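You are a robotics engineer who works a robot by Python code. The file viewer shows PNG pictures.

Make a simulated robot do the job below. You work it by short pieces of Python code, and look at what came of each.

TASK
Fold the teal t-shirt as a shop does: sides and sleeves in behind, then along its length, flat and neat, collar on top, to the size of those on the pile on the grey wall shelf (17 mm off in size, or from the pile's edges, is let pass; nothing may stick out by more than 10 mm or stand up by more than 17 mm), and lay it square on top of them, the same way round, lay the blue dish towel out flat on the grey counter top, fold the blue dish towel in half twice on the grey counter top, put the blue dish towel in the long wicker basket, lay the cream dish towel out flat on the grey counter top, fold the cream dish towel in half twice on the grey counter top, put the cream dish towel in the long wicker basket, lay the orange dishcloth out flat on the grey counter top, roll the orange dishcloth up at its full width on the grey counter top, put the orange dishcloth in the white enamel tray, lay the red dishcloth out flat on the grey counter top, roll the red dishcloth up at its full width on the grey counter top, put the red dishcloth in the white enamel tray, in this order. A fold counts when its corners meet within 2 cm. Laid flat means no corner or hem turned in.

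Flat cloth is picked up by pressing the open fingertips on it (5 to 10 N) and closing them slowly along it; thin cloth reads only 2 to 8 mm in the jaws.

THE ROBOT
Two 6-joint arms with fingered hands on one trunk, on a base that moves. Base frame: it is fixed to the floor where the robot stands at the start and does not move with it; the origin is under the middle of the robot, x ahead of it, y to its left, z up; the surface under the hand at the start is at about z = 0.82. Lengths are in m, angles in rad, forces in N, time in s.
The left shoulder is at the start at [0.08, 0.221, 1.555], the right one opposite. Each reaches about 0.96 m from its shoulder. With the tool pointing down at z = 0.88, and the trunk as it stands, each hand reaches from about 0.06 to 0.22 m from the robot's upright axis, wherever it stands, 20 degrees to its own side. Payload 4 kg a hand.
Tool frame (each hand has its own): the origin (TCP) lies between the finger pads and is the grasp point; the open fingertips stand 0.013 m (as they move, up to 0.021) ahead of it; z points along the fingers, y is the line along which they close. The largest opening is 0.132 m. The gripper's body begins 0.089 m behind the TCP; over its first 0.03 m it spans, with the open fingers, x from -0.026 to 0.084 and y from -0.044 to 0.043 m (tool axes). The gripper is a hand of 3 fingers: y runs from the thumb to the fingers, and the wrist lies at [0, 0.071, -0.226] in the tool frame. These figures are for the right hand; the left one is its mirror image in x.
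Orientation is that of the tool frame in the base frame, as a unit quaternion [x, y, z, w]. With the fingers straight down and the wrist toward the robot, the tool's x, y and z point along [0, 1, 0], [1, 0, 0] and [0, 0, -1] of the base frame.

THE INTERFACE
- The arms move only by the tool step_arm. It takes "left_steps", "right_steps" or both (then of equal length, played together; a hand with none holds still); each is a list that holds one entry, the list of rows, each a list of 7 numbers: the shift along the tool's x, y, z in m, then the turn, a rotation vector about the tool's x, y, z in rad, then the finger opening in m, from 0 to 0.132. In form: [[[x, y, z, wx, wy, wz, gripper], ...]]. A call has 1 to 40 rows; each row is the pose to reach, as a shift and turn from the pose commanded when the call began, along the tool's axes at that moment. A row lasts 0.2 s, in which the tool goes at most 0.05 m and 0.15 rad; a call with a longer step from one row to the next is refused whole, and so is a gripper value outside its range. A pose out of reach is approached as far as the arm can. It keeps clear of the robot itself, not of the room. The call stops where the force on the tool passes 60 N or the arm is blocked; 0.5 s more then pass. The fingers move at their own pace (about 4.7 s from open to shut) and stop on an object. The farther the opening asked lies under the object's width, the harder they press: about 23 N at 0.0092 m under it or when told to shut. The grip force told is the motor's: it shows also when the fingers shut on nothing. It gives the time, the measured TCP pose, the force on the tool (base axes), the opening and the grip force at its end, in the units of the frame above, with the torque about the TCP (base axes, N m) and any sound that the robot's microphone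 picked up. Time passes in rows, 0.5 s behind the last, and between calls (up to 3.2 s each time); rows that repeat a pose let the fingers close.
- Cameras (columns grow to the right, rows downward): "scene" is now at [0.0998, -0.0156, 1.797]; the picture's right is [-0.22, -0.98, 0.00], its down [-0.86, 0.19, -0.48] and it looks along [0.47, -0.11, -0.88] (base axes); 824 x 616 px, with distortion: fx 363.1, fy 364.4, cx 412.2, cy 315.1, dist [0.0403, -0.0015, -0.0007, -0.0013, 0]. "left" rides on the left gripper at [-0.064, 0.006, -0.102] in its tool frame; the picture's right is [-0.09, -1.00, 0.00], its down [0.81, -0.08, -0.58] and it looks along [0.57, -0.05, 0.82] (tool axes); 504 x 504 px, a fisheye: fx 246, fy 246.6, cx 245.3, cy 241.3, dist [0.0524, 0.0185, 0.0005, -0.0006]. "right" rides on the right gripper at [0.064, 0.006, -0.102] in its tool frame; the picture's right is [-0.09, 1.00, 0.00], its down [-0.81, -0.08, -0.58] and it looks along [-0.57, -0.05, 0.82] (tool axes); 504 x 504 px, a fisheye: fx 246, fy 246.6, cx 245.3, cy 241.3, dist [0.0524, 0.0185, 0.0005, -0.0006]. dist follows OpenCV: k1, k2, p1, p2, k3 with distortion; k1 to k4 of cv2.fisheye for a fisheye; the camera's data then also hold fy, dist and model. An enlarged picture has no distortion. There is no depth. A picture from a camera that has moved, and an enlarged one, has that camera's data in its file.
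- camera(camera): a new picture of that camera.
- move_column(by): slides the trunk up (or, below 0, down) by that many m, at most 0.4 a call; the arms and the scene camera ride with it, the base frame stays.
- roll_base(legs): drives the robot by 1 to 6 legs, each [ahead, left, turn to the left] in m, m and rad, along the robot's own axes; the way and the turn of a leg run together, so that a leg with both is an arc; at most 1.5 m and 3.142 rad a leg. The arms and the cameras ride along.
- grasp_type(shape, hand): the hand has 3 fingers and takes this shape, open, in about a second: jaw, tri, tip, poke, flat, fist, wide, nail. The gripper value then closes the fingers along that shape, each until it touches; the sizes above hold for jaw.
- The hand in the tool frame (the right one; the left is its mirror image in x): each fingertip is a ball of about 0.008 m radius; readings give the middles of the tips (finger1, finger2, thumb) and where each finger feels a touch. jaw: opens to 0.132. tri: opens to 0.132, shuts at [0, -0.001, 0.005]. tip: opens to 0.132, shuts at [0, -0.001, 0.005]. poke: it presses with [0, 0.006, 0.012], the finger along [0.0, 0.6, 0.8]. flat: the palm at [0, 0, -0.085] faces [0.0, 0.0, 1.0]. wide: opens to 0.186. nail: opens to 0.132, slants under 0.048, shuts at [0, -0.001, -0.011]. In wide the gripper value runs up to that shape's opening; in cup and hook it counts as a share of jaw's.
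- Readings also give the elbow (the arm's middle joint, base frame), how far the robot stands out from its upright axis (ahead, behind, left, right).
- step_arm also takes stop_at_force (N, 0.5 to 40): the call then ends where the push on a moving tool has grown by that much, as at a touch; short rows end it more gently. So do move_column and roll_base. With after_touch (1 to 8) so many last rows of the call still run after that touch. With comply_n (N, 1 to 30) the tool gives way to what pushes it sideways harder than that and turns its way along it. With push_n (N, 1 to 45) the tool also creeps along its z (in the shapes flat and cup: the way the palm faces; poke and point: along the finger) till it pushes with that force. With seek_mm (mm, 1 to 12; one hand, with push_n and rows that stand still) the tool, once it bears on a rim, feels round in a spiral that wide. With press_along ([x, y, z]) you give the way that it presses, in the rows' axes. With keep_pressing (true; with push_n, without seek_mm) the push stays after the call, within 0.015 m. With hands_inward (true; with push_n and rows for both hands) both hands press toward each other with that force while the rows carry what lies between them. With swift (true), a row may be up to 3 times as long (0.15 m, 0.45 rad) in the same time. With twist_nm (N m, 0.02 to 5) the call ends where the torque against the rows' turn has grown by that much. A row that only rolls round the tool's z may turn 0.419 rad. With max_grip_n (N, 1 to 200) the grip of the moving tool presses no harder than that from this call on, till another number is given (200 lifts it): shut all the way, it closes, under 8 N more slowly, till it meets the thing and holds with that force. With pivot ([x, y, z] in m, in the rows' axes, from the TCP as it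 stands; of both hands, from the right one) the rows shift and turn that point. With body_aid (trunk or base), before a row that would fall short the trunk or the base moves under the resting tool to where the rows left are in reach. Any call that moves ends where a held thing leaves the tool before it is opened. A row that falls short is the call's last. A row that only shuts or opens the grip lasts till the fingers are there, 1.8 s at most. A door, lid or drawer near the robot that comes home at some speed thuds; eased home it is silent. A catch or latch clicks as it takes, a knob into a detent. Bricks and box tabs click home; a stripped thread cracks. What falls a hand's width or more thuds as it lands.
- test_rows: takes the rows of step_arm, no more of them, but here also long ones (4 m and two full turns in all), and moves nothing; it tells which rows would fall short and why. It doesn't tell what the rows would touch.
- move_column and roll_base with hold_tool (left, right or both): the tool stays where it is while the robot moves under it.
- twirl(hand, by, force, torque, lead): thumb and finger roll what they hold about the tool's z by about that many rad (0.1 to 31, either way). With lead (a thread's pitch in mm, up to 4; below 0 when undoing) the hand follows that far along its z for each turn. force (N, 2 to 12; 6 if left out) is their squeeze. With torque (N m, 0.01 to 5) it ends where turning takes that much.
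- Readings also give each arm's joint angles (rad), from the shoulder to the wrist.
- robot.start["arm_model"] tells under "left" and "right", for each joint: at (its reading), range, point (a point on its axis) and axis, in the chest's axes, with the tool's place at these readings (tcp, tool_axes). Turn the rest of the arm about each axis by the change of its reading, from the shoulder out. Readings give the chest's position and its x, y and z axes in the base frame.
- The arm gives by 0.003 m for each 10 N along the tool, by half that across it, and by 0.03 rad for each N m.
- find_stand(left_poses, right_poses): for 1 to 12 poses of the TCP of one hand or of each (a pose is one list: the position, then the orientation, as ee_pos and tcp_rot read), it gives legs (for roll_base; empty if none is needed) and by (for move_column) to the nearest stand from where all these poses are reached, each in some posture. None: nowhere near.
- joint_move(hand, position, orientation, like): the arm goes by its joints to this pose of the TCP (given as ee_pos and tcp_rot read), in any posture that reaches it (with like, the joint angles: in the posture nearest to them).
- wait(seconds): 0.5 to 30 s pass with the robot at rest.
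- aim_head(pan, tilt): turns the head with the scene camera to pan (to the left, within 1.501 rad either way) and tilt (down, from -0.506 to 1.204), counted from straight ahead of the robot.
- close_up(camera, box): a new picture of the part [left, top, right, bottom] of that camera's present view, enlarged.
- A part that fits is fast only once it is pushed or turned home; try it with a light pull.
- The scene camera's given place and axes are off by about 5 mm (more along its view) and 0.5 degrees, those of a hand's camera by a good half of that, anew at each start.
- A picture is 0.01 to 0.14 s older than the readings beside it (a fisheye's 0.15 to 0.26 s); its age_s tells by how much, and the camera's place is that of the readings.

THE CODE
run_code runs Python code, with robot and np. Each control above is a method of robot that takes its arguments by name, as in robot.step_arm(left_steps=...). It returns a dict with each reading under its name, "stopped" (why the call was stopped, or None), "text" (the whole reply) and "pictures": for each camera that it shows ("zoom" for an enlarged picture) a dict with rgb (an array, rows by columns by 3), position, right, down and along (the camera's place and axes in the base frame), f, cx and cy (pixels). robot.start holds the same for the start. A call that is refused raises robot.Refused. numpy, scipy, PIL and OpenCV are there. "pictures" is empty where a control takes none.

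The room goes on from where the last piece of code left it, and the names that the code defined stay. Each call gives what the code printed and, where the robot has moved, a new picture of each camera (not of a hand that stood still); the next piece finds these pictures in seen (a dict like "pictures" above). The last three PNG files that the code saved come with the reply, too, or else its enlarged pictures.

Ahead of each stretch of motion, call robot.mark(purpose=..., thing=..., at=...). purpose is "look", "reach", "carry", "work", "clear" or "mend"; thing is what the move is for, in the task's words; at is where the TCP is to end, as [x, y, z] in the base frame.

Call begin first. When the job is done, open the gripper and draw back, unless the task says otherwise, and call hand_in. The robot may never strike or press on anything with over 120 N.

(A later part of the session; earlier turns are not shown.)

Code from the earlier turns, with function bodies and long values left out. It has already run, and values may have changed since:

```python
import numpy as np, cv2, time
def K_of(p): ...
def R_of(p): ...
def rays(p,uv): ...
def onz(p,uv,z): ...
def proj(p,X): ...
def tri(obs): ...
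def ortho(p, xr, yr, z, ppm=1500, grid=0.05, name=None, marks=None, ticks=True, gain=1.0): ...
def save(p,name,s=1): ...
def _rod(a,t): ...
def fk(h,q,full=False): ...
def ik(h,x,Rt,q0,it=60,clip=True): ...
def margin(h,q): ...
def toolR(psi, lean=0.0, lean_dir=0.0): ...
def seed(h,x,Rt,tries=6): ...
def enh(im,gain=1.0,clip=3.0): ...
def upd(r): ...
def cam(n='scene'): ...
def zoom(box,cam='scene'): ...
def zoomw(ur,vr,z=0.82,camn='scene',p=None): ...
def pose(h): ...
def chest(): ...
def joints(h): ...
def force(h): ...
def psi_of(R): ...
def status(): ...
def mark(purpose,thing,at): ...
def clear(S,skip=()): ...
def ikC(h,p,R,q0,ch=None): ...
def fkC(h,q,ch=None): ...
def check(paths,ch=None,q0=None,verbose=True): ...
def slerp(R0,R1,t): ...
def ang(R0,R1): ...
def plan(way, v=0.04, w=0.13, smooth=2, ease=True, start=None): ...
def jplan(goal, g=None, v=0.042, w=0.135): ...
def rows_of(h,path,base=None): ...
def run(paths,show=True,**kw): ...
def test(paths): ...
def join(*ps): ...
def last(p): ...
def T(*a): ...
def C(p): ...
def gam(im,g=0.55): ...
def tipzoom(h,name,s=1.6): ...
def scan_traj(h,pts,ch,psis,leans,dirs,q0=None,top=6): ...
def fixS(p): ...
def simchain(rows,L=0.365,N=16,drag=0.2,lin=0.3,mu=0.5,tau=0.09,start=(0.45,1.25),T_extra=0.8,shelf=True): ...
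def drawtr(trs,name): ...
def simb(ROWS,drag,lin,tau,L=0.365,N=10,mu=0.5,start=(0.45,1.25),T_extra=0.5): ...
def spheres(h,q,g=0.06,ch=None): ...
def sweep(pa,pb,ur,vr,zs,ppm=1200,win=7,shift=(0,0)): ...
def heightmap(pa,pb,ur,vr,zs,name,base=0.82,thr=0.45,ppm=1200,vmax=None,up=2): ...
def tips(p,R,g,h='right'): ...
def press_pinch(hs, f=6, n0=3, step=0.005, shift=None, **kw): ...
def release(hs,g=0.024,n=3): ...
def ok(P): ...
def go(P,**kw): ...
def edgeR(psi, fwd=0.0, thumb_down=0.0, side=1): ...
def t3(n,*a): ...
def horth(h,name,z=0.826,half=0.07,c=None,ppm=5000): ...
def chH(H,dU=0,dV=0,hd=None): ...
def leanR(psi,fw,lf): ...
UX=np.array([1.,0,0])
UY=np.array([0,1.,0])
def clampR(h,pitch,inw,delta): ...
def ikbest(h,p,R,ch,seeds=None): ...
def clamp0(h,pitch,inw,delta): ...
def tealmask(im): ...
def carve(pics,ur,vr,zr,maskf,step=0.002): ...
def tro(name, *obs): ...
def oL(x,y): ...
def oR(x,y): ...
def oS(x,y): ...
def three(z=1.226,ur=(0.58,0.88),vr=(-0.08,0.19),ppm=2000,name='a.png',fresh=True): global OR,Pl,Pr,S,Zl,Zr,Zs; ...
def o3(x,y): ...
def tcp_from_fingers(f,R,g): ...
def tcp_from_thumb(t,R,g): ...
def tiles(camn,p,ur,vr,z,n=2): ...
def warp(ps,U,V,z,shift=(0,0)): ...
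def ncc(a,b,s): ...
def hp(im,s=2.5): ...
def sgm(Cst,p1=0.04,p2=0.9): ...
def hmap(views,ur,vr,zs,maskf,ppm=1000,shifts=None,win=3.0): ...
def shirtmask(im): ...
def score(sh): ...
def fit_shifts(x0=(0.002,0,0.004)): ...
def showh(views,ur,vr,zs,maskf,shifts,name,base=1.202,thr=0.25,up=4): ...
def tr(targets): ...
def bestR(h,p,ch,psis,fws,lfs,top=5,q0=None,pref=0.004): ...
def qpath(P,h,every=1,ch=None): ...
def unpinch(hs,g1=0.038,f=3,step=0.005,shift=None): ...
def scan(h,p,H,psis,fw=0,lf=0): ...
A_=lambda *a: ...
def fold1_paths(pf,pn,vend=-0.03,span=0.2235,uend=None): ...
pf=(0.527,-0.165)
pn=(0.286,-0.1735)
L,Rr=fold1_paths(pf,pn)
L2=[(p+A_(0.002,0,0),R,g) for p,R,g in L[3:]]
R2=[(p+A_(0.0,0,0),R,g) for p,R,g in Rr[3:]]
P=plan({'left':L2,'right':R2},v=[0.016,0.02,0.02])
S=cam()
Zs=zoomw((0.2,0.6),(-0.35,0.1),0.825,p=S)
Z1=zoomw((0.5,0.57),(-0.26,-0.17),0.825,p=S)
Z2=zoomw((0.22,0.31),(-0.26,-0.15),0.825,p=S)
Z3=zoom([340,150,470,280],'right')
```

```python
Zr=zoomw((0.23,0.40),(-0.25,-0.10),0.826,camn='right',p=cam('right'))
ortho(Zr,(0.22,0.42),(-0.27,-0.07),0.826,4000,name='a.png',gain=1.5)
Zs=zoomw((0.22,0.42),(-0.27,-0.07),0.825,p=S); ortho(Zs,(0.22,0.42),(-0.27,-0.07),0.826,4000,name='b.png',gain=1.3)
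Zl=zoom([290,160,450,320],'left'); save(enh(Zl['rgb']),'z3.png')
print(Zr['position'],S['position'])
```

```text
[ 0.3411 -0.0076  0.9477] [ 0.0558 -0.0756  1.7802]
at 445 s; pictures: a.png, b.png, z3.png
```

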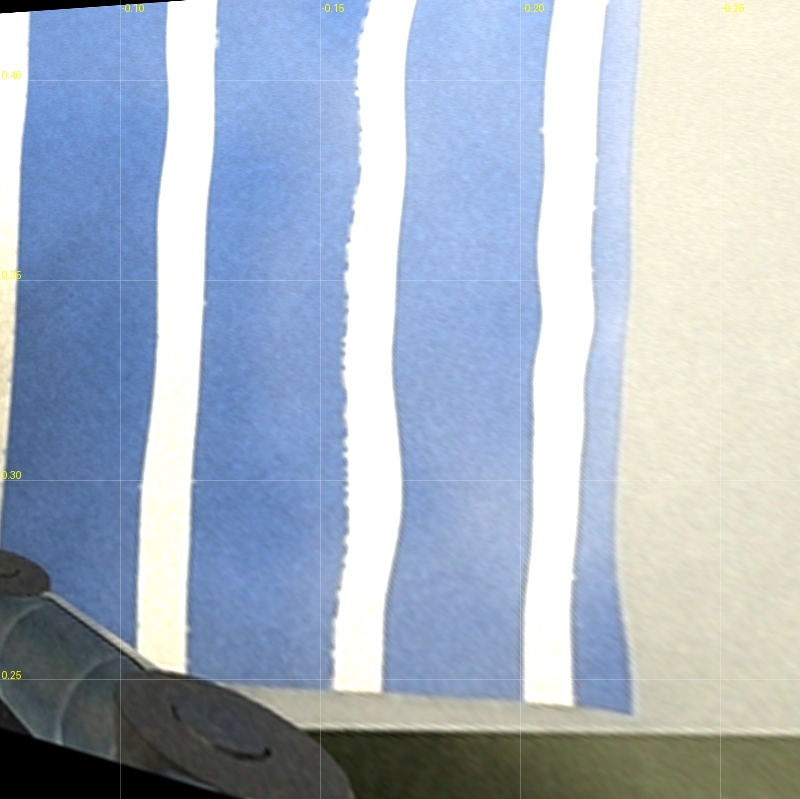

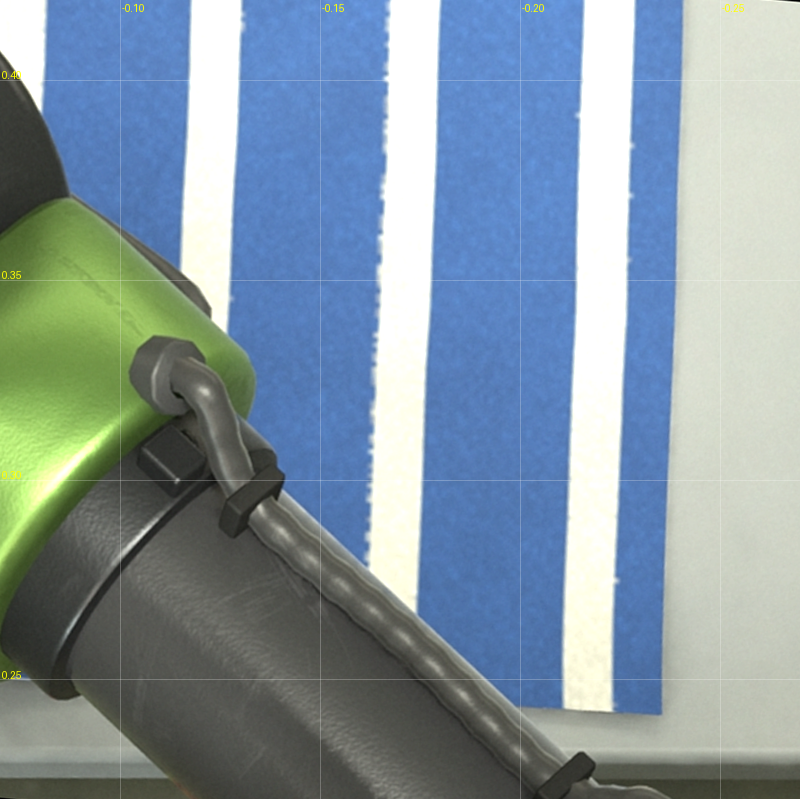

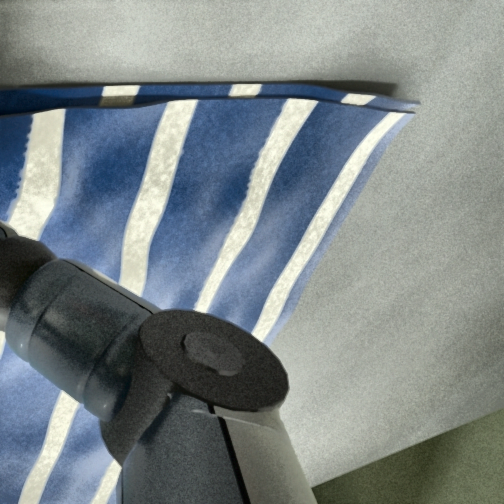

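```python
pl,Rl=pose('left'); pr,Rr_=pose('right')
for lfl,lfr,zl,zr in ((-55,-35,0.856,0.848),(-55,-45,0.856,0.85),(-60,-55,0.86,0.855)):
  for fwr in (0,15):
    P=plan({'left':[(A_(pl[0],-0.01,zl),leanR(90,2,lfl),0)],'right':[(A_(pr[0],-0.01,zr),leanR(-90,fwr,lfr),0)]},v=0.01,w=0.08)
    print(lfl,lfr,fwr); check(P); print(ok(P))
```

```text
-55 -35 0
 chk left n 10 err 0.0542 [5, 6, 7, 8, 9] jmargin 0.15 dq 0.32 clear 0.010 fknuckle/counter@4 q [ 0.24  0.56  0.18  1.54 -1.7   0.71]
 chk right n 10 err 0.0000 [] jmargin 0.51 dq 0.05 clear 0.009 tknuckle/counter@9 q [-1.03  0.21  1.16  0.05 -1.29  2.49]
 arms apart 0.066 fore/wrist@9
left hand would fall short: row 6, 7, 8, 9, 10 (row 6: the arm is stretched; short by 0.003 m and 0.07 rad; the last pose is in reach with the trunk moved by -0.15 m; with body_aid the robot looks for a place from which the rows are in reach)
left fingertips at the last pose, as now bent (base frame): [[0.515, 0.15, 0.848], [0.493, 0.141, 0.848], [0.506, 0.139, 0.861]]
right fingertips at the last pose, as now bent (base frame): [[0.283, 0.068, 0.849], [0.26, 0.061, 0.849], [0.268, 0.076, 0.843]
False
-55 -35 15
 chk left n 10 err 0.0542 [5, 6, 7, 8, 9] jmargin 0.15 dq 0.32 clear 0.010 fknuckle/counter@4 q [ 0.24  0.56  0.18  1.54 -1.7   0.71]
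 chk right n 10 err 0.0001 [] jmargin 0.41 dq 0.06 clear 0.009 tknuckle/counter@9 q [-1.14  0.11  1.26 -0.17 -1.17  2.59]
 arms apart 0.075 fore/wrist@1
left hand would fall short: row 6, 7, 8, 9, 10 (row 6: the arm is stretched; short by 0.003 m and 0.07 rad; the last pose is in reach with the trunk moved by -0.15 m; with body_aid the robot looks for a place from which the rows are in reach)
left fingertips at the last pose, as now bent (base frame): [[0.515, 0.15, 0.848], [0.493, 0.141, 0.848], [0.506, 0.139, 0.861]]
right fingertips at the last pose, as now bent (base frame): [[0.282, 0.069, 0.852], [0.261, 0.06, 0.846], [0.269, 0.076, 0.844]
False
-55 -45 0
 chk left n 10 err 0.0542 [5, 6, 7, 8, 9] jmargin 0.15 dq 0.32 clear 0.010 fknuckle/counter@4 q [ 0.24  0.56  0.18  1.54 -1.7   0.71]
 chk right n 10 err 0.0001 [] jmargin 0.43 dq 0.09 clear 0.001 tknuckle/counter@9 q [-1.07  0.33  0.94 -0.05 -1.34  2.57]
 arms apart 0.046 fore/wrist@9
left hand would fall short: row 6, 7, 8, 9, 10 (row 6: the arm is stretched; short by 0.003 m and 0.07 rad; the last pose is in reach with the trunk moved by -0.15 m; with body_aid the robot looks for a place from which the rows are in reach)
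left fingertips at the last pose, as now bent (base frame): [[0.515, 0.15, 0.848], [0.493, 0.141, 0.848], [0.506, 0.139, 0.861]]
right fingertips at the last pose, as now bent (base frame): [[0.283, 0.068, 0.853], [0.26, 0.061, 0.853], [0.268, 0.075, 0.845]
False
-55 -45 15
 chk left n 10 err 0.0542 [5, 6, 7, 8, 9] jmargin 0.15 dq 0.32 clear 0.010 fknuckle/counter@4 q [ 0.24  0.56  0.18  1.54 -1.7   0.71]
 chk right n 10 err 0.0001 [] jmargin 0.35 dq 0.08 clear 0.001 tknuckle/counter@9 q [-1.18  0.23  1.06 -0.27 -1.26  2.66]
 arms apart 0.066 fore/wrist@2
left hand would fall short: row 6, 7, 8, 9, 10 (row 6: the arm is stretched; short by 0.003 m and 0.07 rad; the last pose is in reach with the trunk moved by -0.15 m; with body_aid the robot looks for a place from which the rows are in reach)
left fingertips at the last pose, as now bent (base frame): [[0.515, 0.15, 0.848], [0.493, 0.141, 0.848], [0.506, 0.139, 0.861]]
right fingertips at the last pose, as now bent (base frame): [[0.282, 0.069, 0.855], [0.26, 0.06, 0.85], [0.269, 0.075, 0.845]]
False
-60 -55 0
 chk left n 11 err 0.0699 [5, 6, 7, 8, 9, 10] jmargin 0.11 dq 0.32 clear 0.011 fknuckle/counter@4 q [ 0.25  0.57  0.14  1.58 -1.79  0.7 ]
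 chk right n 11 err 0.0001 [] jmargin 0.36 dq 0.14 clear -0.004 tknuckle/counter@10 q [-1.11  0.5   0.61 -0.14 -1.34  2.64]
 arms apart 0.033 fore/wrist@10
left hand would fall short: row 6, 7, 8, 9, 10, 11 (row 6: the arm is stretched; short by 0.002 m and 0.07 rad; the last pose is in reach with the trunk moved by -0.15 m; with body_aid the robot looks for a place from which the rows are in reach)
left fingertips at the last pose, as now bent (base frame): [[0.515, 0.149, 0.852], [0.493, 0.141, 0.852], [0.506, 0.139, 0.865]]
right fingertips at the last pose, as now bent (base frame): [[0.283, 0.069, 0.859], [0.26, 0.062, 0.859], [0.268, 0.074, 0
False
-60 -55 15
 chk left n 12 err 0.0663 [5, 6, 7, 8, 9, 10, 11] jmargin 0.21 dq 0.18 clear 0.011 fknuckle/counter@4 q [ 0.25  0.43  0.43  1.61 -1.8   0.85]
 chk right n 12 err 0.0001 [] jmargin 0.28 dq 0.11 clear -0.004 tknuckle/counter@11 q [-1.21  0.37  0.79 -0.34 -1.31  2.72]
 arms apart 0.047 fore/wrist@9
left hand would fall short: row 7, 8, 9, 10, 11, 12 (row 7: the arm is stretched; short by 0.003 m and 0.105 rad; the last pose is in reach with the trunk moved by -0.15 m; with body_aid the robot looks for a place from which the rows are in reach)
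left fingertips at the last pose, as now bent (base frame): [[0.515, 0.149, 0.852], [0.493, 0.141, 0.852], [0.506, 0.139, 0.865]]
right fingertips at the last pose, as now bent (base frame): [[0.282, 0.07, 0.861], [0.26, 0.061, 0.856], [0.269, 0.074, 
False
at 445 s; pictures: scene
```

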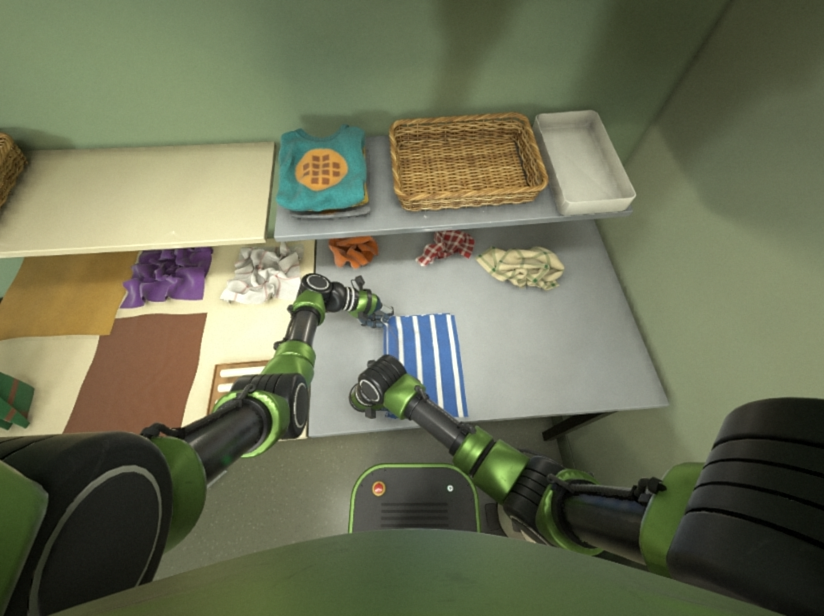

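```python
for H in (1.45,1.42,1.39):
  for lfl,lfr,zl,zr in ((-65,-45,0.866,0.86),(-75,-55,0.885,0.87)):
    P=plan({'left':[(A_(pl[0],-0.015,zl),leanR(90,2,lfl),0)],'right':[(A_(pr[0],-0.015,zr),leanR(-90,3,lfr),0)]},v=0.01,w=0.08)
    print(H,lfl,lfr); check(P,ch=chH(H))
```

```text
1.45 -65 -45
 chk left n 12 err 0.0037 [11] jmargin 0.16 dq 0.40 clear -0.001 fknuckle/counter@10 q [ 0.25  0.57  0.28  1.68 -1.85  0.85]
 chk right n 12 err 0.0000 [] jmargin 0.35 dq 0.28 clear 0.011 tknuckle/counter@11 q [-1.09  0.22  1.4  -0.09 -1.66  2.55]
 arms apart -0.010 upper/wrist@9
1.45 -75 -55
 chk left n 14 err 0.0268 [11, 12, 13] jmargin 0.05 dq 0.40 clear 0.010 fknuckle/counter@10 q [ 0.25  0.48  0.43  1.85 -1.95  0.97]
 chk right n 14 err 0.0001 [] jmargin 0.27 dq 0.28 clear 0.011 tknuckle/counter@13 q [-1.13  0.31  1.23 -0.18 -1.74  2.58]
 arms apart -0.029 upper/wrist@13
1.42 -65 -45
 chk left n 12 err 0.0000 [] jmargin 0.19 dq 0.51 clear -0.002 fknuckle/counter@11 q [ 0.25  0.41  0.67  1.74 -1.82  1.09]
 chk right n 12 err 0.0000 [] jmargin 0.26 dq 0.36 clear 0.011 tknuckle/counter@11 q [-1.09  0.22  1.49 -0.09 -1.75  2.54]
 arms apart -0.033 upper/wrist@11
1.42 -75 -55
 chk left n 14 err 0.0001 [] jmargin 0.05 dq 0.51 clear -0.001 wrist/counter@13 q [ 0.25  0.55  0.34  1.83 -1.95  0.94]
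 chk right n 14 err 0.0000 [] jmargin 0.18 dq 0.36 clear 0.011 tknuckle/counter@13 q [-1.13  0.3   1.33 -0.18 -1.83  2.56]
 arms apart -0.050 upper/wrist@11
1.39 -65 -45
 chk left n 12 err 0.0000 [] jmargin 0.21 dq 0.60 clear -0.002 fknuckle/counter@11 q [ 0.25  0.34  0.89  1.77 -1.79  1.24]
 chk right n 12 err 0.0000 [] jmargin 0.17 dq 0.43 clear 0.011 tknuckle/counter@11 q [-1.09  0.22  1.57 -0.09 -1.83  2.53]
 arms apart -0.026 upper/wrist@11
1.39 -75 -55
 chk left n 14 err 0.0000 [] jmargin 0.12 dq 0.60 clear -0.001 wrist/counter@13 q [ 0.25  0.39  0.73  1.91 -1.88  1.18]
 chk right n 14 err 0.0000 [] jmargin 0.09 dq 0.43 clear 0.011 tknuckle/counter@13 q [-1.13  0.3   1.42 -0.19 -1.92  2.54]
 arms apart -0.064 upper/wrist@13
at 445 s; pictures: none, as the robot has not moved
```

```python
def tiltR(psi,tilt,fwd):
    # first lean about the closing line (forward), then about U so that the fingers point to -V
    return _rod(UX,np.radians(-tilt))@edgeR(psi,fwd,0)
print(tiltR(90,50,15)[:,2])
for t,fw,z in ((48,12,0.858),(52,16,0.862),(56,20,0.865)):
    P=plan({'left':[(A_(pl[0],-0.012,z),tiltR(90,t,fw),0)],'right':[(A_(pr[0],-0.016,0.853),leanR(-90,5,-36),0)]},v=0.01,w=0.08)
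    print(t,fw); check(P)
```

```text
[ 0.2588 -0.7399 -0.6209]
48 12
 chk left n 9 err 0.0029 [8] jmargin 0.13 dq 0.22 clear 0.005 fknuckle/counter@7 q [ 0.21  0.55  0.16  1.58 -1.53  0.57]
 chk right n 9 err 0.0000 [] jmargin 0.48 dq 0.05 clear 0.013 tknuckle/counter@8 q [-1.06  0.16  1.22 -0.03 -1.28  2.52]
 arms apart 0.046 fore/wrist@5
52 16
 chk left n 10 err 0.0059 [8, 9] jmargin 0.07 dq 0.22 clear 0.006 fknuckle/counter@7 q [ 0.23  0.55  0.1   1.66 -1.56  0.48]
 chk right n 10 err 0.0000 [] jmargin 0.48 dq 0.05 clear 0.013 tknuckle/counter@9 q [-1.06  0.16  1.22 -0.03 -1.28  2.52]
 arms apart 0.044 fore/wrist@6
56 20
 chk left n 11 err 0.0113 [9, 10] jmargin 0.00 dq 0.27 clear 0.005 fknuckle/counter@8 q [ 0.23  0.56  0.03  1.75 -1.61  0.38]
 chk right n 11 err 0.0000 [] jmargin 0.48 dq 0.04 clear 0.013 tknuckle/counter@10 q [-1.06  0.16  1.22 -0.03 -1.28  2.52]
 arms apart 0.043 fore/wrist@7
at 445 s; pictures: none, as the robot has not moved
```

```python
P=plan({'left':[(A_(pl[0]+0.002,-0.045,0.915),tiltR(90,45,8),0)],'right':[(A_(pr[0]+0.002,-0.05,0.915),leanR(-90,4,-32),0)]},v=0.012,w=0.08)
mark('work','blue dish towel',P['right'][-1][0])
go(P,minclear=0.004)
S=cam(); Zs=zoomw((0.2,0.6),(-0.35,0.1),0.825,p=S); ortho(Zs,(0.2,0.62),(-0.38,0.1),0.823,2000,name='a.png')
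```

```text
chk left n 8 err 0.0001 [] jmargin 0.53 dq 0.06 clear 0.024 fknuckle/counter@0 q [ 0.13  0.27  0.9   1.52 -1.48  1.08]
 chk right n 8 err 0.0000 [] jmargin 0.54 dq 0.05 clear 0.031 tknuckle/counter@0 q [-0.98  0.03  1.59  0.04 -1.46  2.43]
 arms apart 0.039 fore/wrist@7
left [ 0.5266 -0.044   0.915 ] psi 90 z [ 0.14 -0.7  -0.7 ] F [-1.4 -1.8 -0.2] w 0.0059 g 8.7 q [ 0.13  0.26  0.92  1.52 -1.48  1.08]
right [ 0.2801 -0.0504  0.9146] psi -91 z [ 0.07 -0.53 -0.84] F [-0.4  0.4 -2.5] w 0.007 g 9.5 q [-0.98  0.02  1.59  0.03 -1.47  2.44]
chest [-0.0393 -0.0669  1.5401] hd -5.1 t 447.6 stopped None
at 448 s; pictures: scene, right, left, a.png
```

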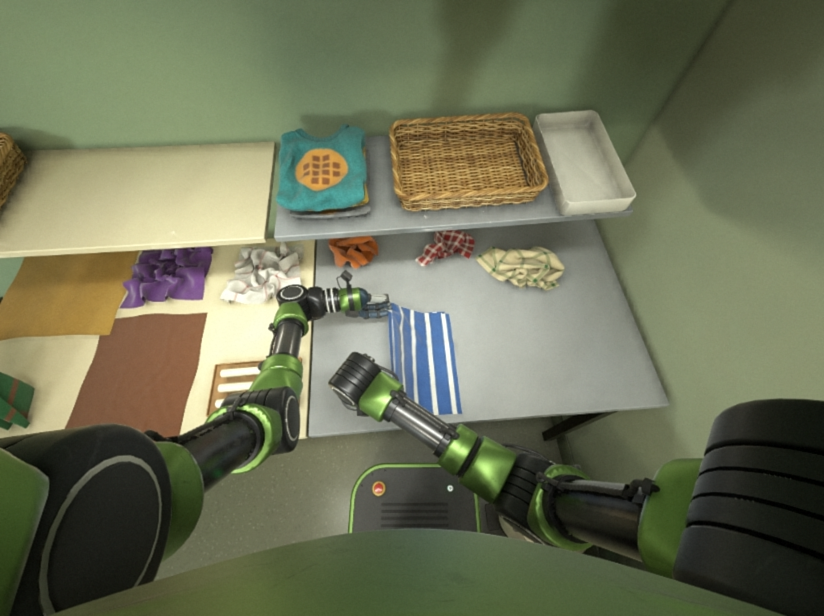

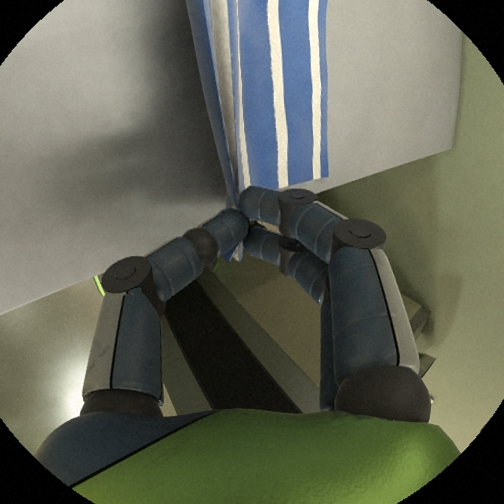

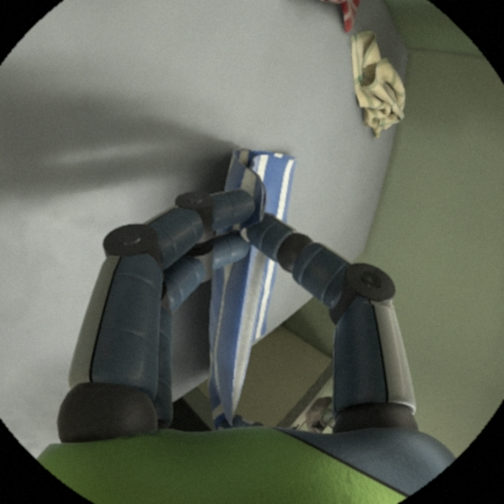

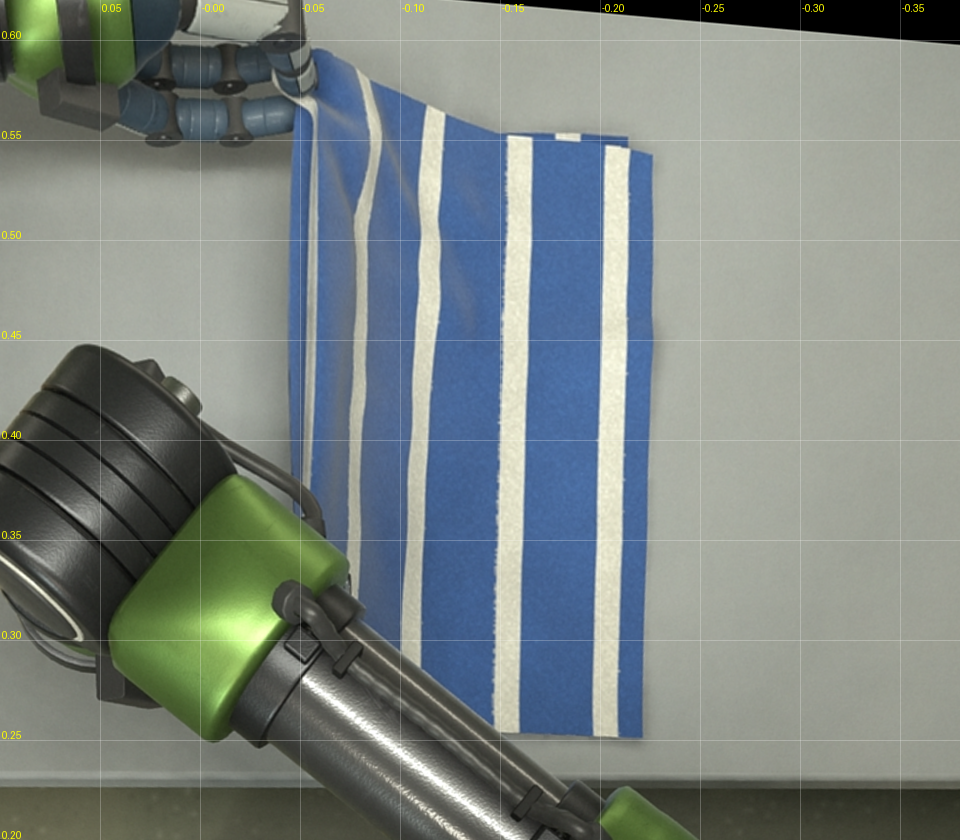

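```python
pl,Rl=pose('left'); pr,Rr_=pose('right')
d=0.246
def wp(uf,v,z,tl,fwl,tr_,fwr):
    return (A_(uf,v,z),tiltR(90,tl,fwl),0),(A_(uf-d,v,z),tiltR(-90,tr_,fwr),0)
for tr_,fwr in ((35,0),(40,-5),(45,-5),(45,5)):
    W=[wp(0.52,-0.12,0.985,45,14,tr_,fwr),wp(0.512,-0.225,1.052,48,20,tr_,fwr),wp(0.514,-0.17,1.028,48,19,tr_,fwr),wp(0.522,-0.075,0.94,45,12,35,2),wp(0.528,-0.01,0.868,36,8,28,2)]
    P=plan({'left':[w[0] for w in W],'right':[w[1] for w in W]},v=0.02,w=0.1)
    print(tr_,fwr); check(P)
```

```text
35 0
 chk left n 28 err 0.0001 [] jmargin 0.54 dq 0.09 clear 0.012 cam/shelf@11 q [ 0.16  0.32  0.78  1.37 -1.43  1.  ]
 chk right n 28 err 0.0001 [] jmargin 0.06 dq 0.07 clear 0.036 tknuckle/counter@27 q [-0.99  0.11  1.36  0.11 -1.29  2.43]
 arms apart 0.030 fore/wrist@25
40 -5
 chk left n 28 err 0.0001 [] jmargin 0.54 dq 0.09 clear 0.012 cam/shelf@11 q [ 0.16  0.32  0.78  1.37 -1.43  1.  ]
 chk right n 28 err 0.0094 [11, 12] jmargin 0.00 dq 0.07 clear 0.036 tknuckle/counter@27 q [-0.99  0.11  1.36  0.11 -1.29  2.43]
 arms apart 0.030 fore/wrist@25
45 -5
 chk left n 28 err 0.0001 [] jmargin 0.54 dq 0.09 clear 0.012 cam/shelf@11 q [ 0.16  0.32  0.78  1.37 -1.43  1.  ]
 chk right n 28 err 0.0181 [10, 11, 12, 13] jmargin 0.00 dq 0.08 clear 0.036 tknuckle/counter@27 q [-0.99  0.11  1.36  0.11 -1.29  2.43]
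 arms apart 0.030 fore/wrist@25
45 5
 chk left n 28 err 0.0001 [] jmargin 0.54 dq 0.09 clear 0.012 cam/shelf@11 q [ 0.16  0.32  0.78  1.37 -1.43  1.  ]
 chk right n 28 err 0.0001 [] jmargin 0.06 dq 0.07 clear 0.036 tknuckle/counter@27 q [-0.99  0.11  1.36  0.11 -1.29  2.43]
 arms apart 0.030 fore/wrist@25
at 448 s; pictures: none, as the robot has not moved
```

```python
W=[wp(0.52,-0.12,0.985,45,14,37,8),wp(0.512,-0.225,1.052,48,20,40,10),wp(0.514,-0.17,1.028,48,19,40,9),wp(0.522,-0.075,0.94,45,12,35,4),wp(0.528,-0.01,0.868,36,8,28,2)]
P=plan({'left':[w[0] for w in W[:2]],'right':[w[1] for w in W[:2]]},v=0.022,w=0.1)
mark('mend','blue dish towel',W[1][1][0])
go(P,minclear=0.005)
S=cam(); Z1=zoom([400,270,540,430]); save(enh(Z1['rgb']),'z1.png')
```

```text
chk left n 13 err 0.0001 [] jmargin 0.54 dq 0.10 clear 0.011 cam/shelf@11 q [-0.33  0.09  1.51  1.54 -0.89  1.38]
 chk right n 13 err 0.0001 [] jmargin 0.15 dq 0.07 clear 0.082 tknuckle/counter@0 q [-0.73 -0.28  2.25 -0.08 -1.86  2.08]
 arms apart 0.040 fore/wrist@0
left [ 0.5118 -0.2261  1.052 ] psi 90 z [ 0.34 -0.7  -0.63] F [-2.  -1.8 -0.3] w 0.0058 g 9.0 q [-0.33  0.08  1.52  1.55 -0.89  1.38]
right [ 0.2666 -0.2261  1.0518] psi -90 z [ 0.17 -0.63 -0.76] F [-0.7  1.2 -2.6] w 0.007 g 9.6 q [-0.74 -0.28  2.26 -0.08 -1.86  2.08]
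chest [-0.04   -0.0682  1.5401] hd -5.1 t 451.3 stopped None
at 452 s; pictures: scene, right, left, z1.png
```

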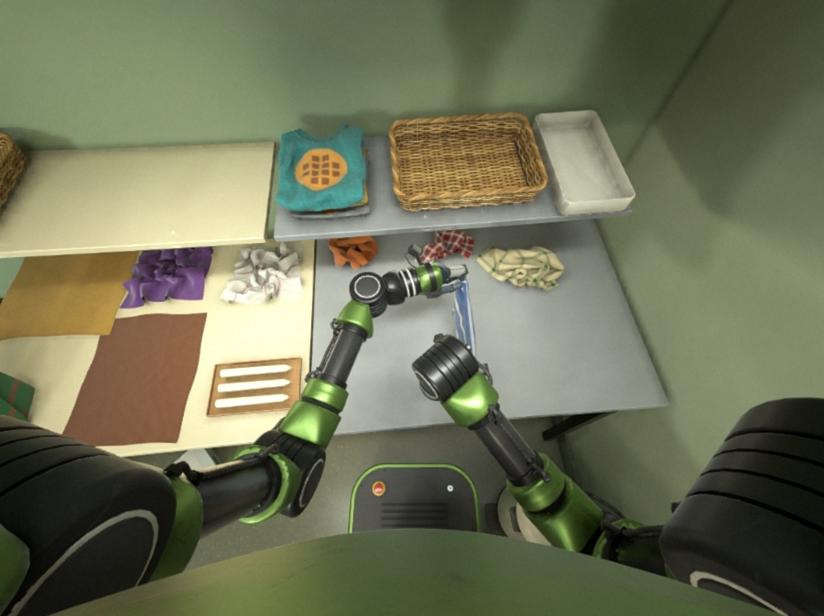

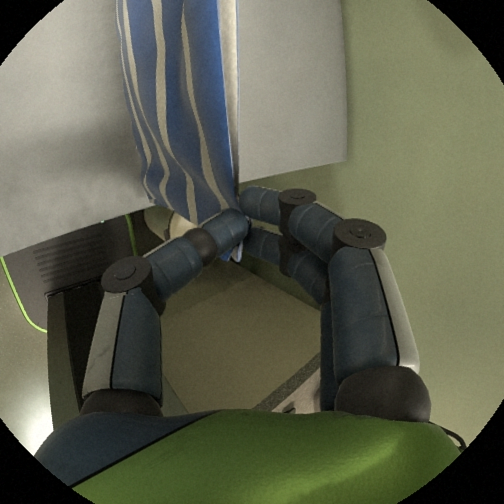

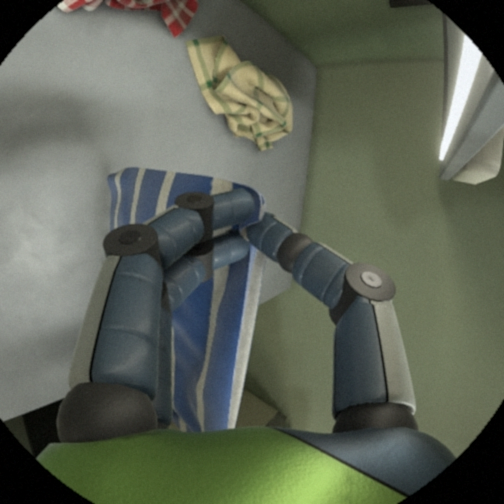

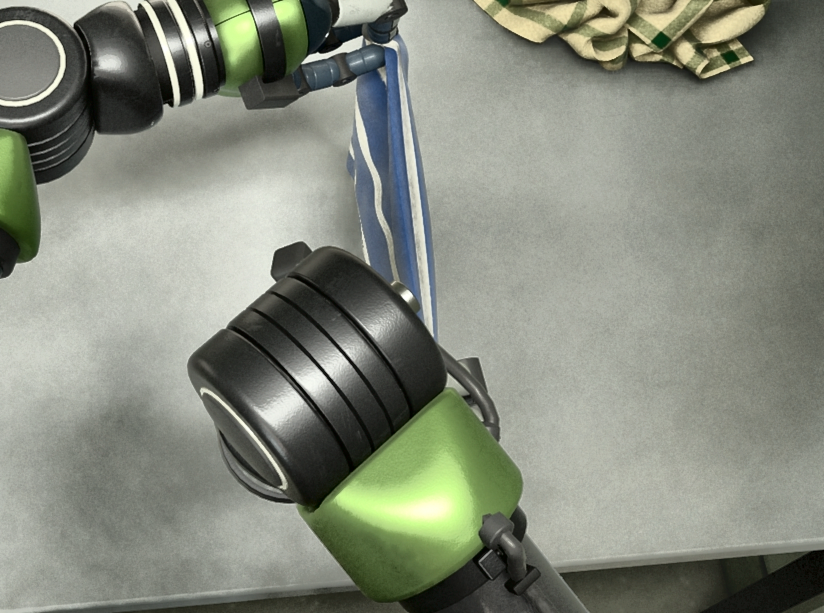

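```python
Z1=zoom([125,150,235,260],'right'); save(enh(Z1['rgb']),'z1.png')
Z2=zoom([90,140,200,250],'left'); save(enh(Z2['rgb']),'z2.png')
```

```text
at 452 s; pictures: z1.png, z2.png
```

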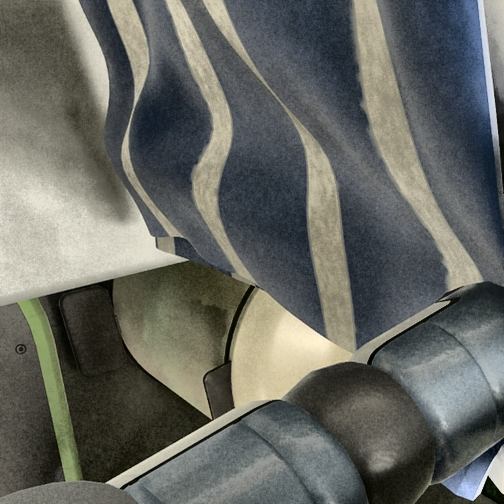

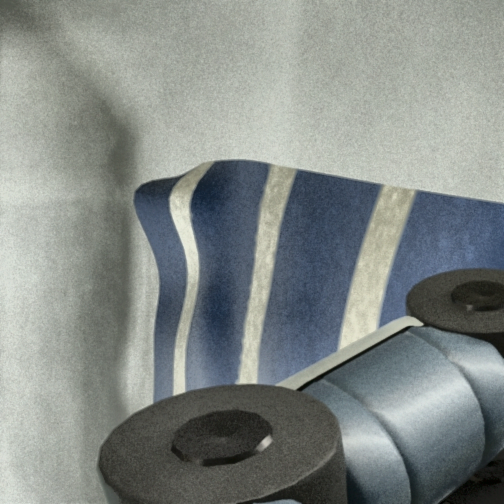

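```python
W2=[wp(0.516,-0.185,1.034,50,23,42,10),wp(0.521,-0.15,1.012,50,22,42,9),wp(0.526,-0.06,0.935,45,12,35,4),wp(0.529,0.0,0.868,36,8,28,2)]
P=plan({'left':[w[0] for w in W2],'right':[w[1] for w in W2]},v=[0.014,0.014,0.02,0.02],w=0.1)
mark('mend','blue dish towel',W2[-1][1][0])
go(P,minclear=0.005)
S=cam(); Zs=zoomw((0.2,0.6),(-0.3,0.1),0.825,p=S); ortho(Zs,(0.2,0.62),(-0.33,0.1),0.823,2000,name='a.png')
```

```text
chk left n 19 err 0.0001 [] jmargin 0.56 dq 0.07 clear 0.012 cam/shelf@0 q [ 0.19  0.33  0.76  1.36 -1.45  0.99]
 chk right n 19 err 0.0001 [] jmargin 0.15 dq 0.07 clear 0.036 tknuckle/counter@18 q [-1.01  0.14  1.33  0.11 -1.28  2.45]
 arms apart 0.024 fore/wrist@15
left [0.5297 0.003  0.8683] psi 90 z [ 0.14 -0.58 -0.8 ] F [-1.3 -1.7  0. ] w 0.0058 g 8.8 q [ 0.19  0.31  0.79  1.36 -1.46  1.  ]
right [0.2832 0.0011 0.868 ] psi -90 z [ 0.04 -0.47 -0.88] F [ 0.2  0.3 -2. ] w 0.007 g 9.1 q [-1.02  0.13  1.34  0.1  -1.28  2.46]
chest [-0.039  -0.0665  1.5401] hd -5.1 t 456.8 stopped None
at 457 s; pictures: scene, right, left, a.png
```

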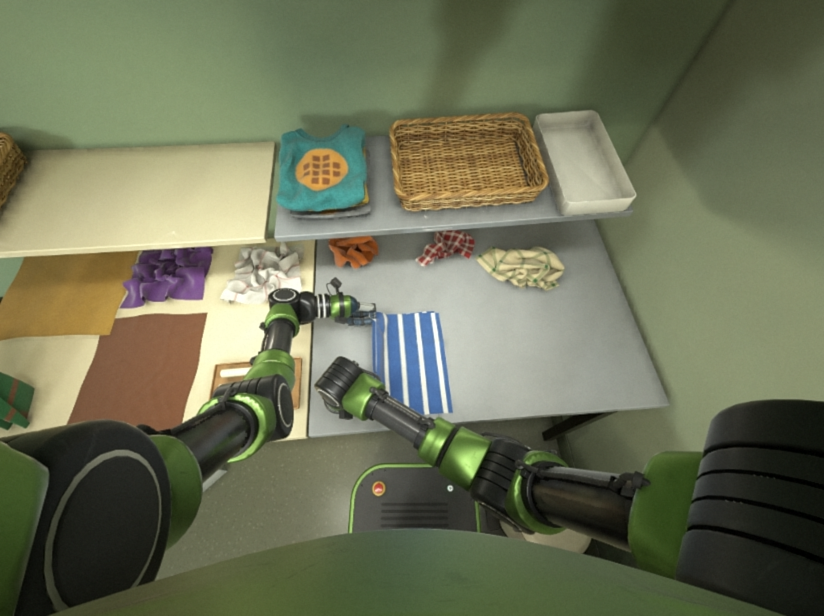

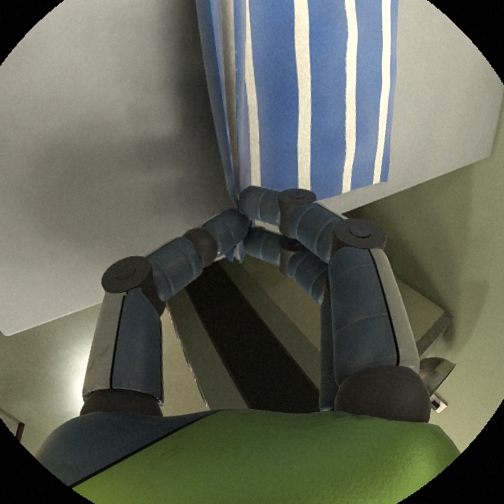

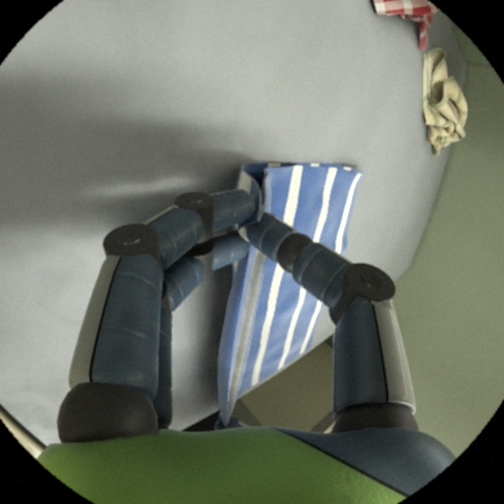

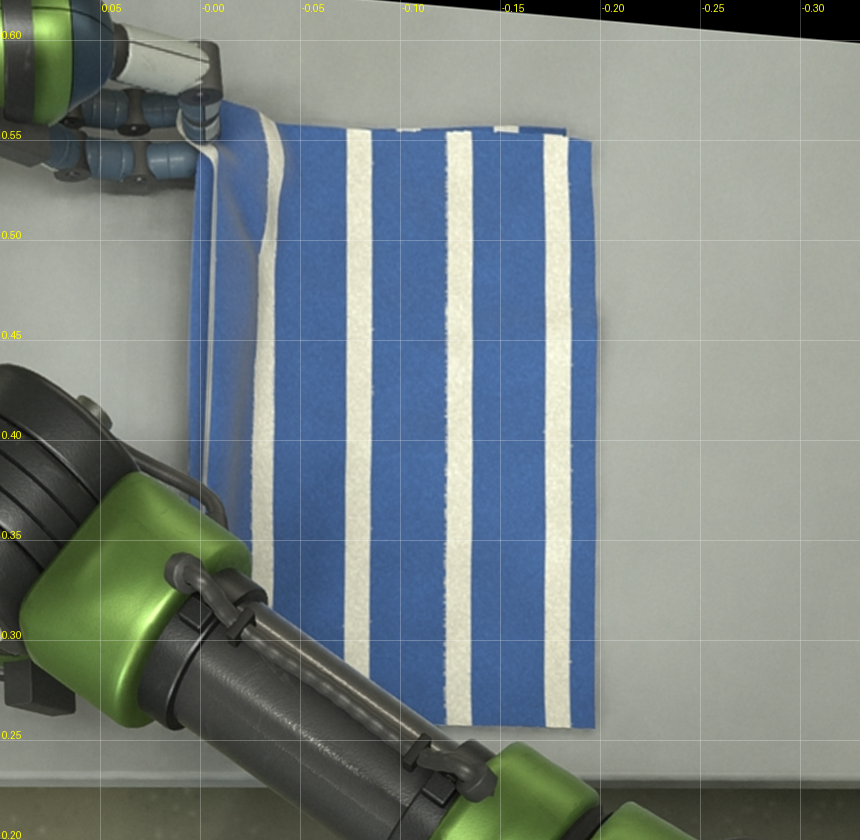

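```python
def wpg(uf,v,z,tl,fwl,tr_,fwr,g):
    a,b=wp(uf,v,z,tl,fwl,tr_,fwr); return (a[0],a[1],g),(b[0],b[1],g)
W3=[wpg(0.528,0.011,0.851,28,5,24,2,0)]
Pa=plan({'left':[w[0] for w in W3],'right':[w[1] for w in W3]},v=0.008)
Pb={h:[(Pa[h][-1][0],Pa[h][-1][1],g) for g in (0.014,0.022)] for h in Pa}
W4=[wpg(0.526,0.036,0.851,26,5,22,2,0.026),wpg(0.515,0.05,0.885,18,5,14,2,0.036)]
Pc=plan({'left':[w[0] for w in W4],'right':[w[1] for w in W4]},v=[0.008,0.015],start=last(Pb))
P=join(Pa,Pb,Pc)
mark('clear','blue dish towel',W4[-1][1][0])
go(P,minclear=0.004)
S=cam(); Zs=zoomw((0.2,0.6),(-0.3,0.1),0.825,p=S); ortho(Zs,(0.2,0.62),(-0.33,0.1),0.823,2000,name='a.png')
```

```text
chk left n 15 err 0.0001 [] jmargin 0.53 dq 0.13 clear 0.016 fknuckle/counter@6 q [ 0.18  0.2   1.17  1.02 -1.48  1.3 ]
 chk right n 15 err 0.0001 [] jmargin 0.55 dq 0.07 clear 0.021 tknuckle/counter@6 q [-1.02  0.08  1.46  0.27 -1.16  2.43]
 arms apart 0.026 fore/wrist@12
left [0.5147 0.0483 0.8855] psi 90 z [ 0.08 -0.31 -0.95] F [-0.6 -1.3  0. ] w 0.036 g 0.1 q [ 0.18  0.19  1.19  1.02 -1.48  1.31]
right [0.2688 0.0499 0.8849] psi -90 z [ 0.04 -0.24 -0.97] F [ 0.2  0.7 -0.9] w 0.0342 g 0.1 q [-1.03  0.08  1.46  0.26 -1.16  2.43]
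chest [-0.0394 -0.0666  1.5401] hd -5.1 t 461.7 stopped None
at 462 s; pictures: scene, right, left, a.png
```

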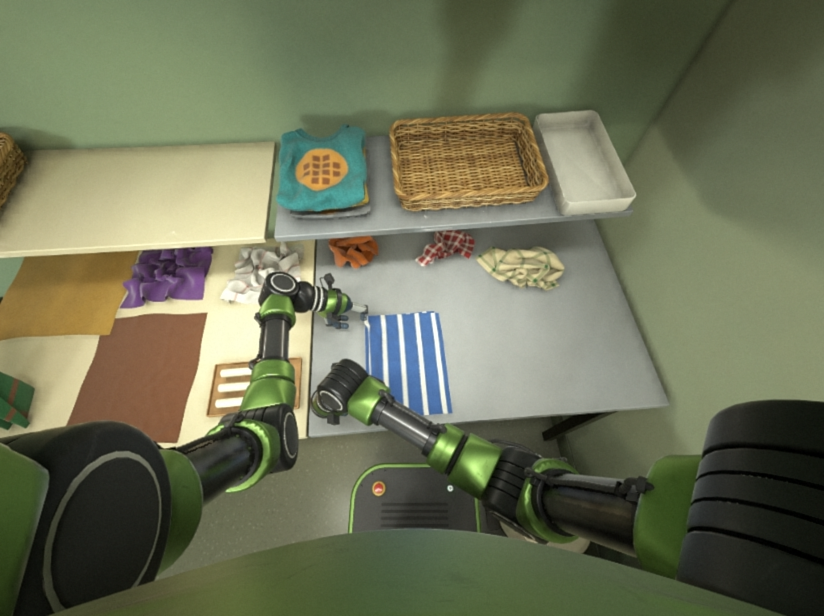

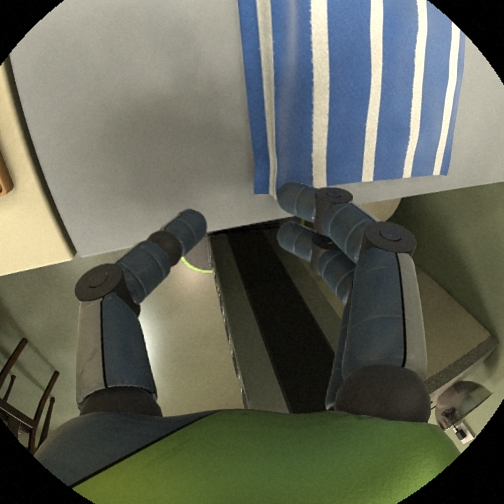

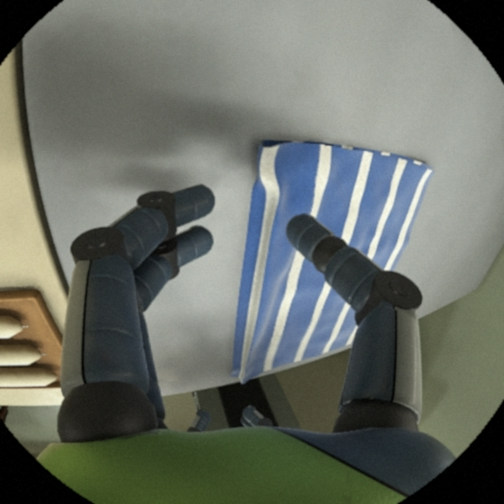

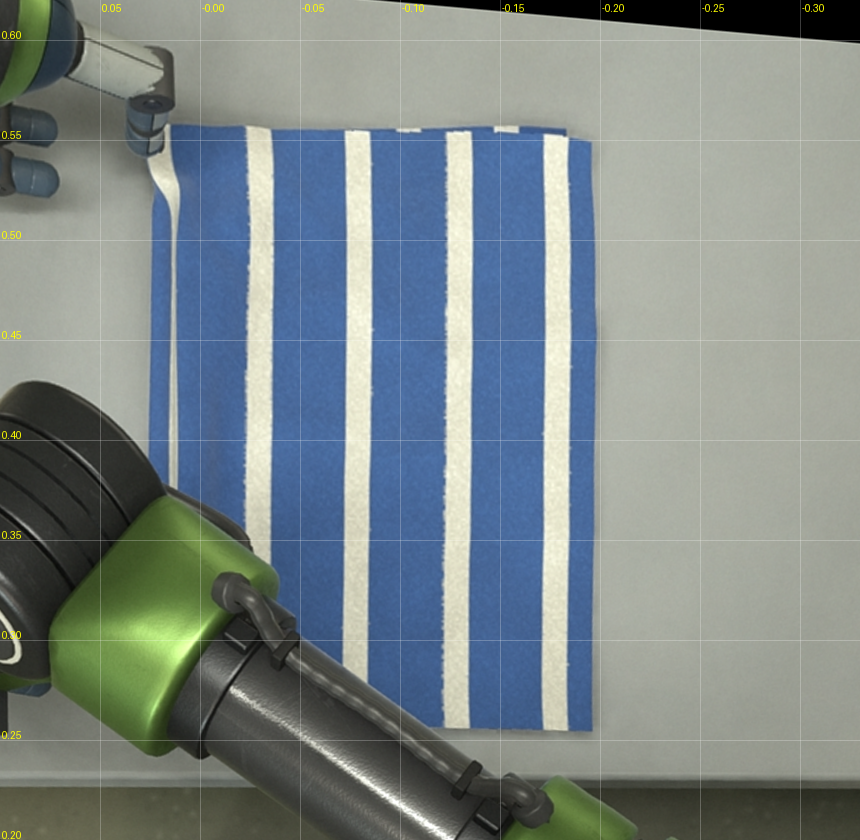

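```python
def sideR(h,pitch,inw,dpsi=0,td=0):
    # fingers far, thumb near; inw: tool leans toward the middle; pitch: tool points forward
    s=1 if h=='left' else -1
    R=edgeR(s*dpsi,0,td)
    R=_rod(UX,np.radians(-s*inw))@R
    return _rod(UY,np.radians(-pitch))@R
ch=chH(1.585)
q0={'left':np.array([0.,0.,0,1.2,0.,-1.7,0.]),'right':np.array([0.,0.,0,1.2,0.,-1.7,0.])}
for inw,dp in ((8,0),(6,10),(8,8),(10,5)):
    Pp={'left':[(A_(0.4135,0.002,0.835),sideR('left',0,inw,dp,2),0.04)],'right':[(A_(0.4135,-0.162,0.835),sideR('right',0,inw,dp,2),0.04)]}
    print(inw,dp); check(Pp,ch=ch,q0=q0)
for z,U in ((0.87,0.41),(0.9,0.43),(0.95,0.47),(0.99,0.50),(0.93,0.42),(0.85,0.33)):
    out=[]
    for pitch in (0,10,20,30,40,50,60):
        m=[]
        for h,v in (('left',0.0),('right',-0.162)):
            q,e=ikC(h,A_(U,v,z),sideR(h,pitch,8,8),q0[h],ch); m.append(margin(h,q) if e<1e-3 else -1)
        out.append('%d:%.2f/%.2f'%(pitch,*m))
    print(U,z,' '.join(out))
```

```text
8 0
 chk left n 1 err 0.0000 [] jmargin 0.23 dq 0.00 clear 0.029 tknuckle/counter@0 q [-0.17  0.27  0.88  0.27 -1.77  0.18]
 chk right n 1 err 0.0000 [] jmargin 0.31 dq 0.00 clear 0.029 tknuckle/counter@0 q [-0.3   0.42  0.64  0.24 -1.7   0.12]
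 arms apart 0.019 cam/cam@0
6 10
 chk left n 1 err 0.0000 [] jmargin 0.25 dq 0.00 clear 0.030 tknuckle/counter@0 q [-0.17  0.27  0.89  0.35 -1.75  0.35]
 chk right n 1 err 0.0000 [] jmargin 0.32 dq 0.00 clear 0.030 tknuckle/counter@0 q [-0.3   0.42  0.65  0.32 -1.69  0.28]
 arms apart 0.014 cam/cam@0
8 8
 chk left n 1 err 0.0000 [] jmargin 0.25 dq 0.00 clear 0.030 tknuckle/counter@0 q [-0.15  0.27  0.89  0.35 -1.76  0.29]
 chk right n 1 err 0.0000 [] jmargin 0.32 dq 0.00 clear 0.030 tknuckle/counter@0 q [-0.29  0.42  0.65  0.32 -1.69  0.22]
 arms apart 0.021 cam/cam@0
10 5
 chk left n 1 err 0.0000 [] jmargin 0.24 dq 0.00 clear 0.029 tknuckle/counter@0 q [-0.14  0.26  0.88  0.34 -1.76  0.22]
 chk right n 1 err 0.0000 [] jmargin 0.31 dq 0.00 clear 0.029 tknuckle/counter@0 q [-0.28  0.42  0.64  0.31 -1.69  0.15]
 arms apart 0.028 cam/cam@0
0.41 0.87 0:0.10/0.14 10:0.21/0.22 20:0.36/0.36 30:0.54/0.53 40:0.76/0.74 50:0.89/0.97 60:0.85/0.93
0.43 0.9 0:0.02/0.06 10:0.13/0.14 20:0.27/0.27 30:0.45/0.44 40:0.66/0.64 50:0.89/0.87 60:0.86/0.94
0.47 0.95 0:-1.00/-1.00 10:0.00/0.03 20:0.14/0.15 30:0.30/0.30 40:0.50/0.50 50:0.73/0.72 60:0.90/0.96
0.5 0.99 0:-1.00/-1.00 10:-1.00/-1.00 20:0.04/0.06 30:0.20/0.21 40:0.39/0.39 50:0.61/0.60 60:0.83/0.84
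0.42 0.93 0:-1.00/-1.00 10:0.03/0.04 20:0.18/0.18 30:0.37/0.35 40:0.58/0.56 50:0.81/0.79 60:0.81/0.88
0.33 0.85 0:0.13/0.13 10:0.27/0.25 20:0.44/0.41 30:0.65/0.61 40:0.80/0.84 50:0.75/0.81 60:0.73/0.78
at 462 s; pictures: none, as the robot has not moved
```

```python
mark('reach','blue dish towel',[0.4135,-0.162,0.855])
upd(robot.move_column(by=0.044))
P=plan({'left':[(A_(0.49,0.04,0.905),leanR(65,8,-12),0.04),(A_(0.44,0.02,0.88),sideR('left',8,9,25,2),0.04),(A_(0.4135,0.002,0.853),sideR('left',2,8,6,2),0.04)],
        'right':[(A_(0.30,-0.09,0.905),leanR(-65,8,-2),0.04),(A_(0.38,-0.17,0.88),sideR('right',8,8,25,2),0.04),(A_(0.4135,-0.162,0.853),sideR('right',2,8,6,2),0.04)]},v=0.035,w=0.14)
go(P)
horth('left','l.png',0.824,0.07); horth('right','r.png',0.824,0.07)
S=cam(); Zs=zoomw((0.2,0.6),(-0.3,0.1),0.825,p=S); ortho(Zs,(0.2,0.62),(-0.33,0.1),0.823,2000,name='a.png')
```

```text
chk left n 14 err 0.0000 [] jmargin 0.19 dq 0.09 clear 0.020 wrist/shelf2@0 q [-0.16  0.2   1.04  0.33 -1.82  0.29]
 chk right n 14 err 0.0000 [] jmargin 0.21 dq 0.23 clear 0.045 tknuckle/counter@13 q [-0.29  0.33  0.86  0.3  -1.78  0.23]
 arms apart 0.020 cam/cam@13
left [0.4133 0.0017 0.8528] psi 6 z [ 0.07 -0.14 -0.99] F [-0.  -0.7 -0.4] w 0.0392 g 0.2 q [-0.16  0.19  1.07  0.33 -1.82  0.29]
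right [ 0.4132 -0.1628  0.8537] psi -6 z [ 0.07  0.13 -0.99] F [0.3 0.4 0.7] w 0.0373 g 0.0 q [-0.3   0.31  0.89  0.3  -1.79  0.24]
chest [-0.0384 -0.0677  1.5843] hd -5.1 t 466.6 stopped None
at 467 s; pictures: scene, right, left, l.png, r.png, a.png
```

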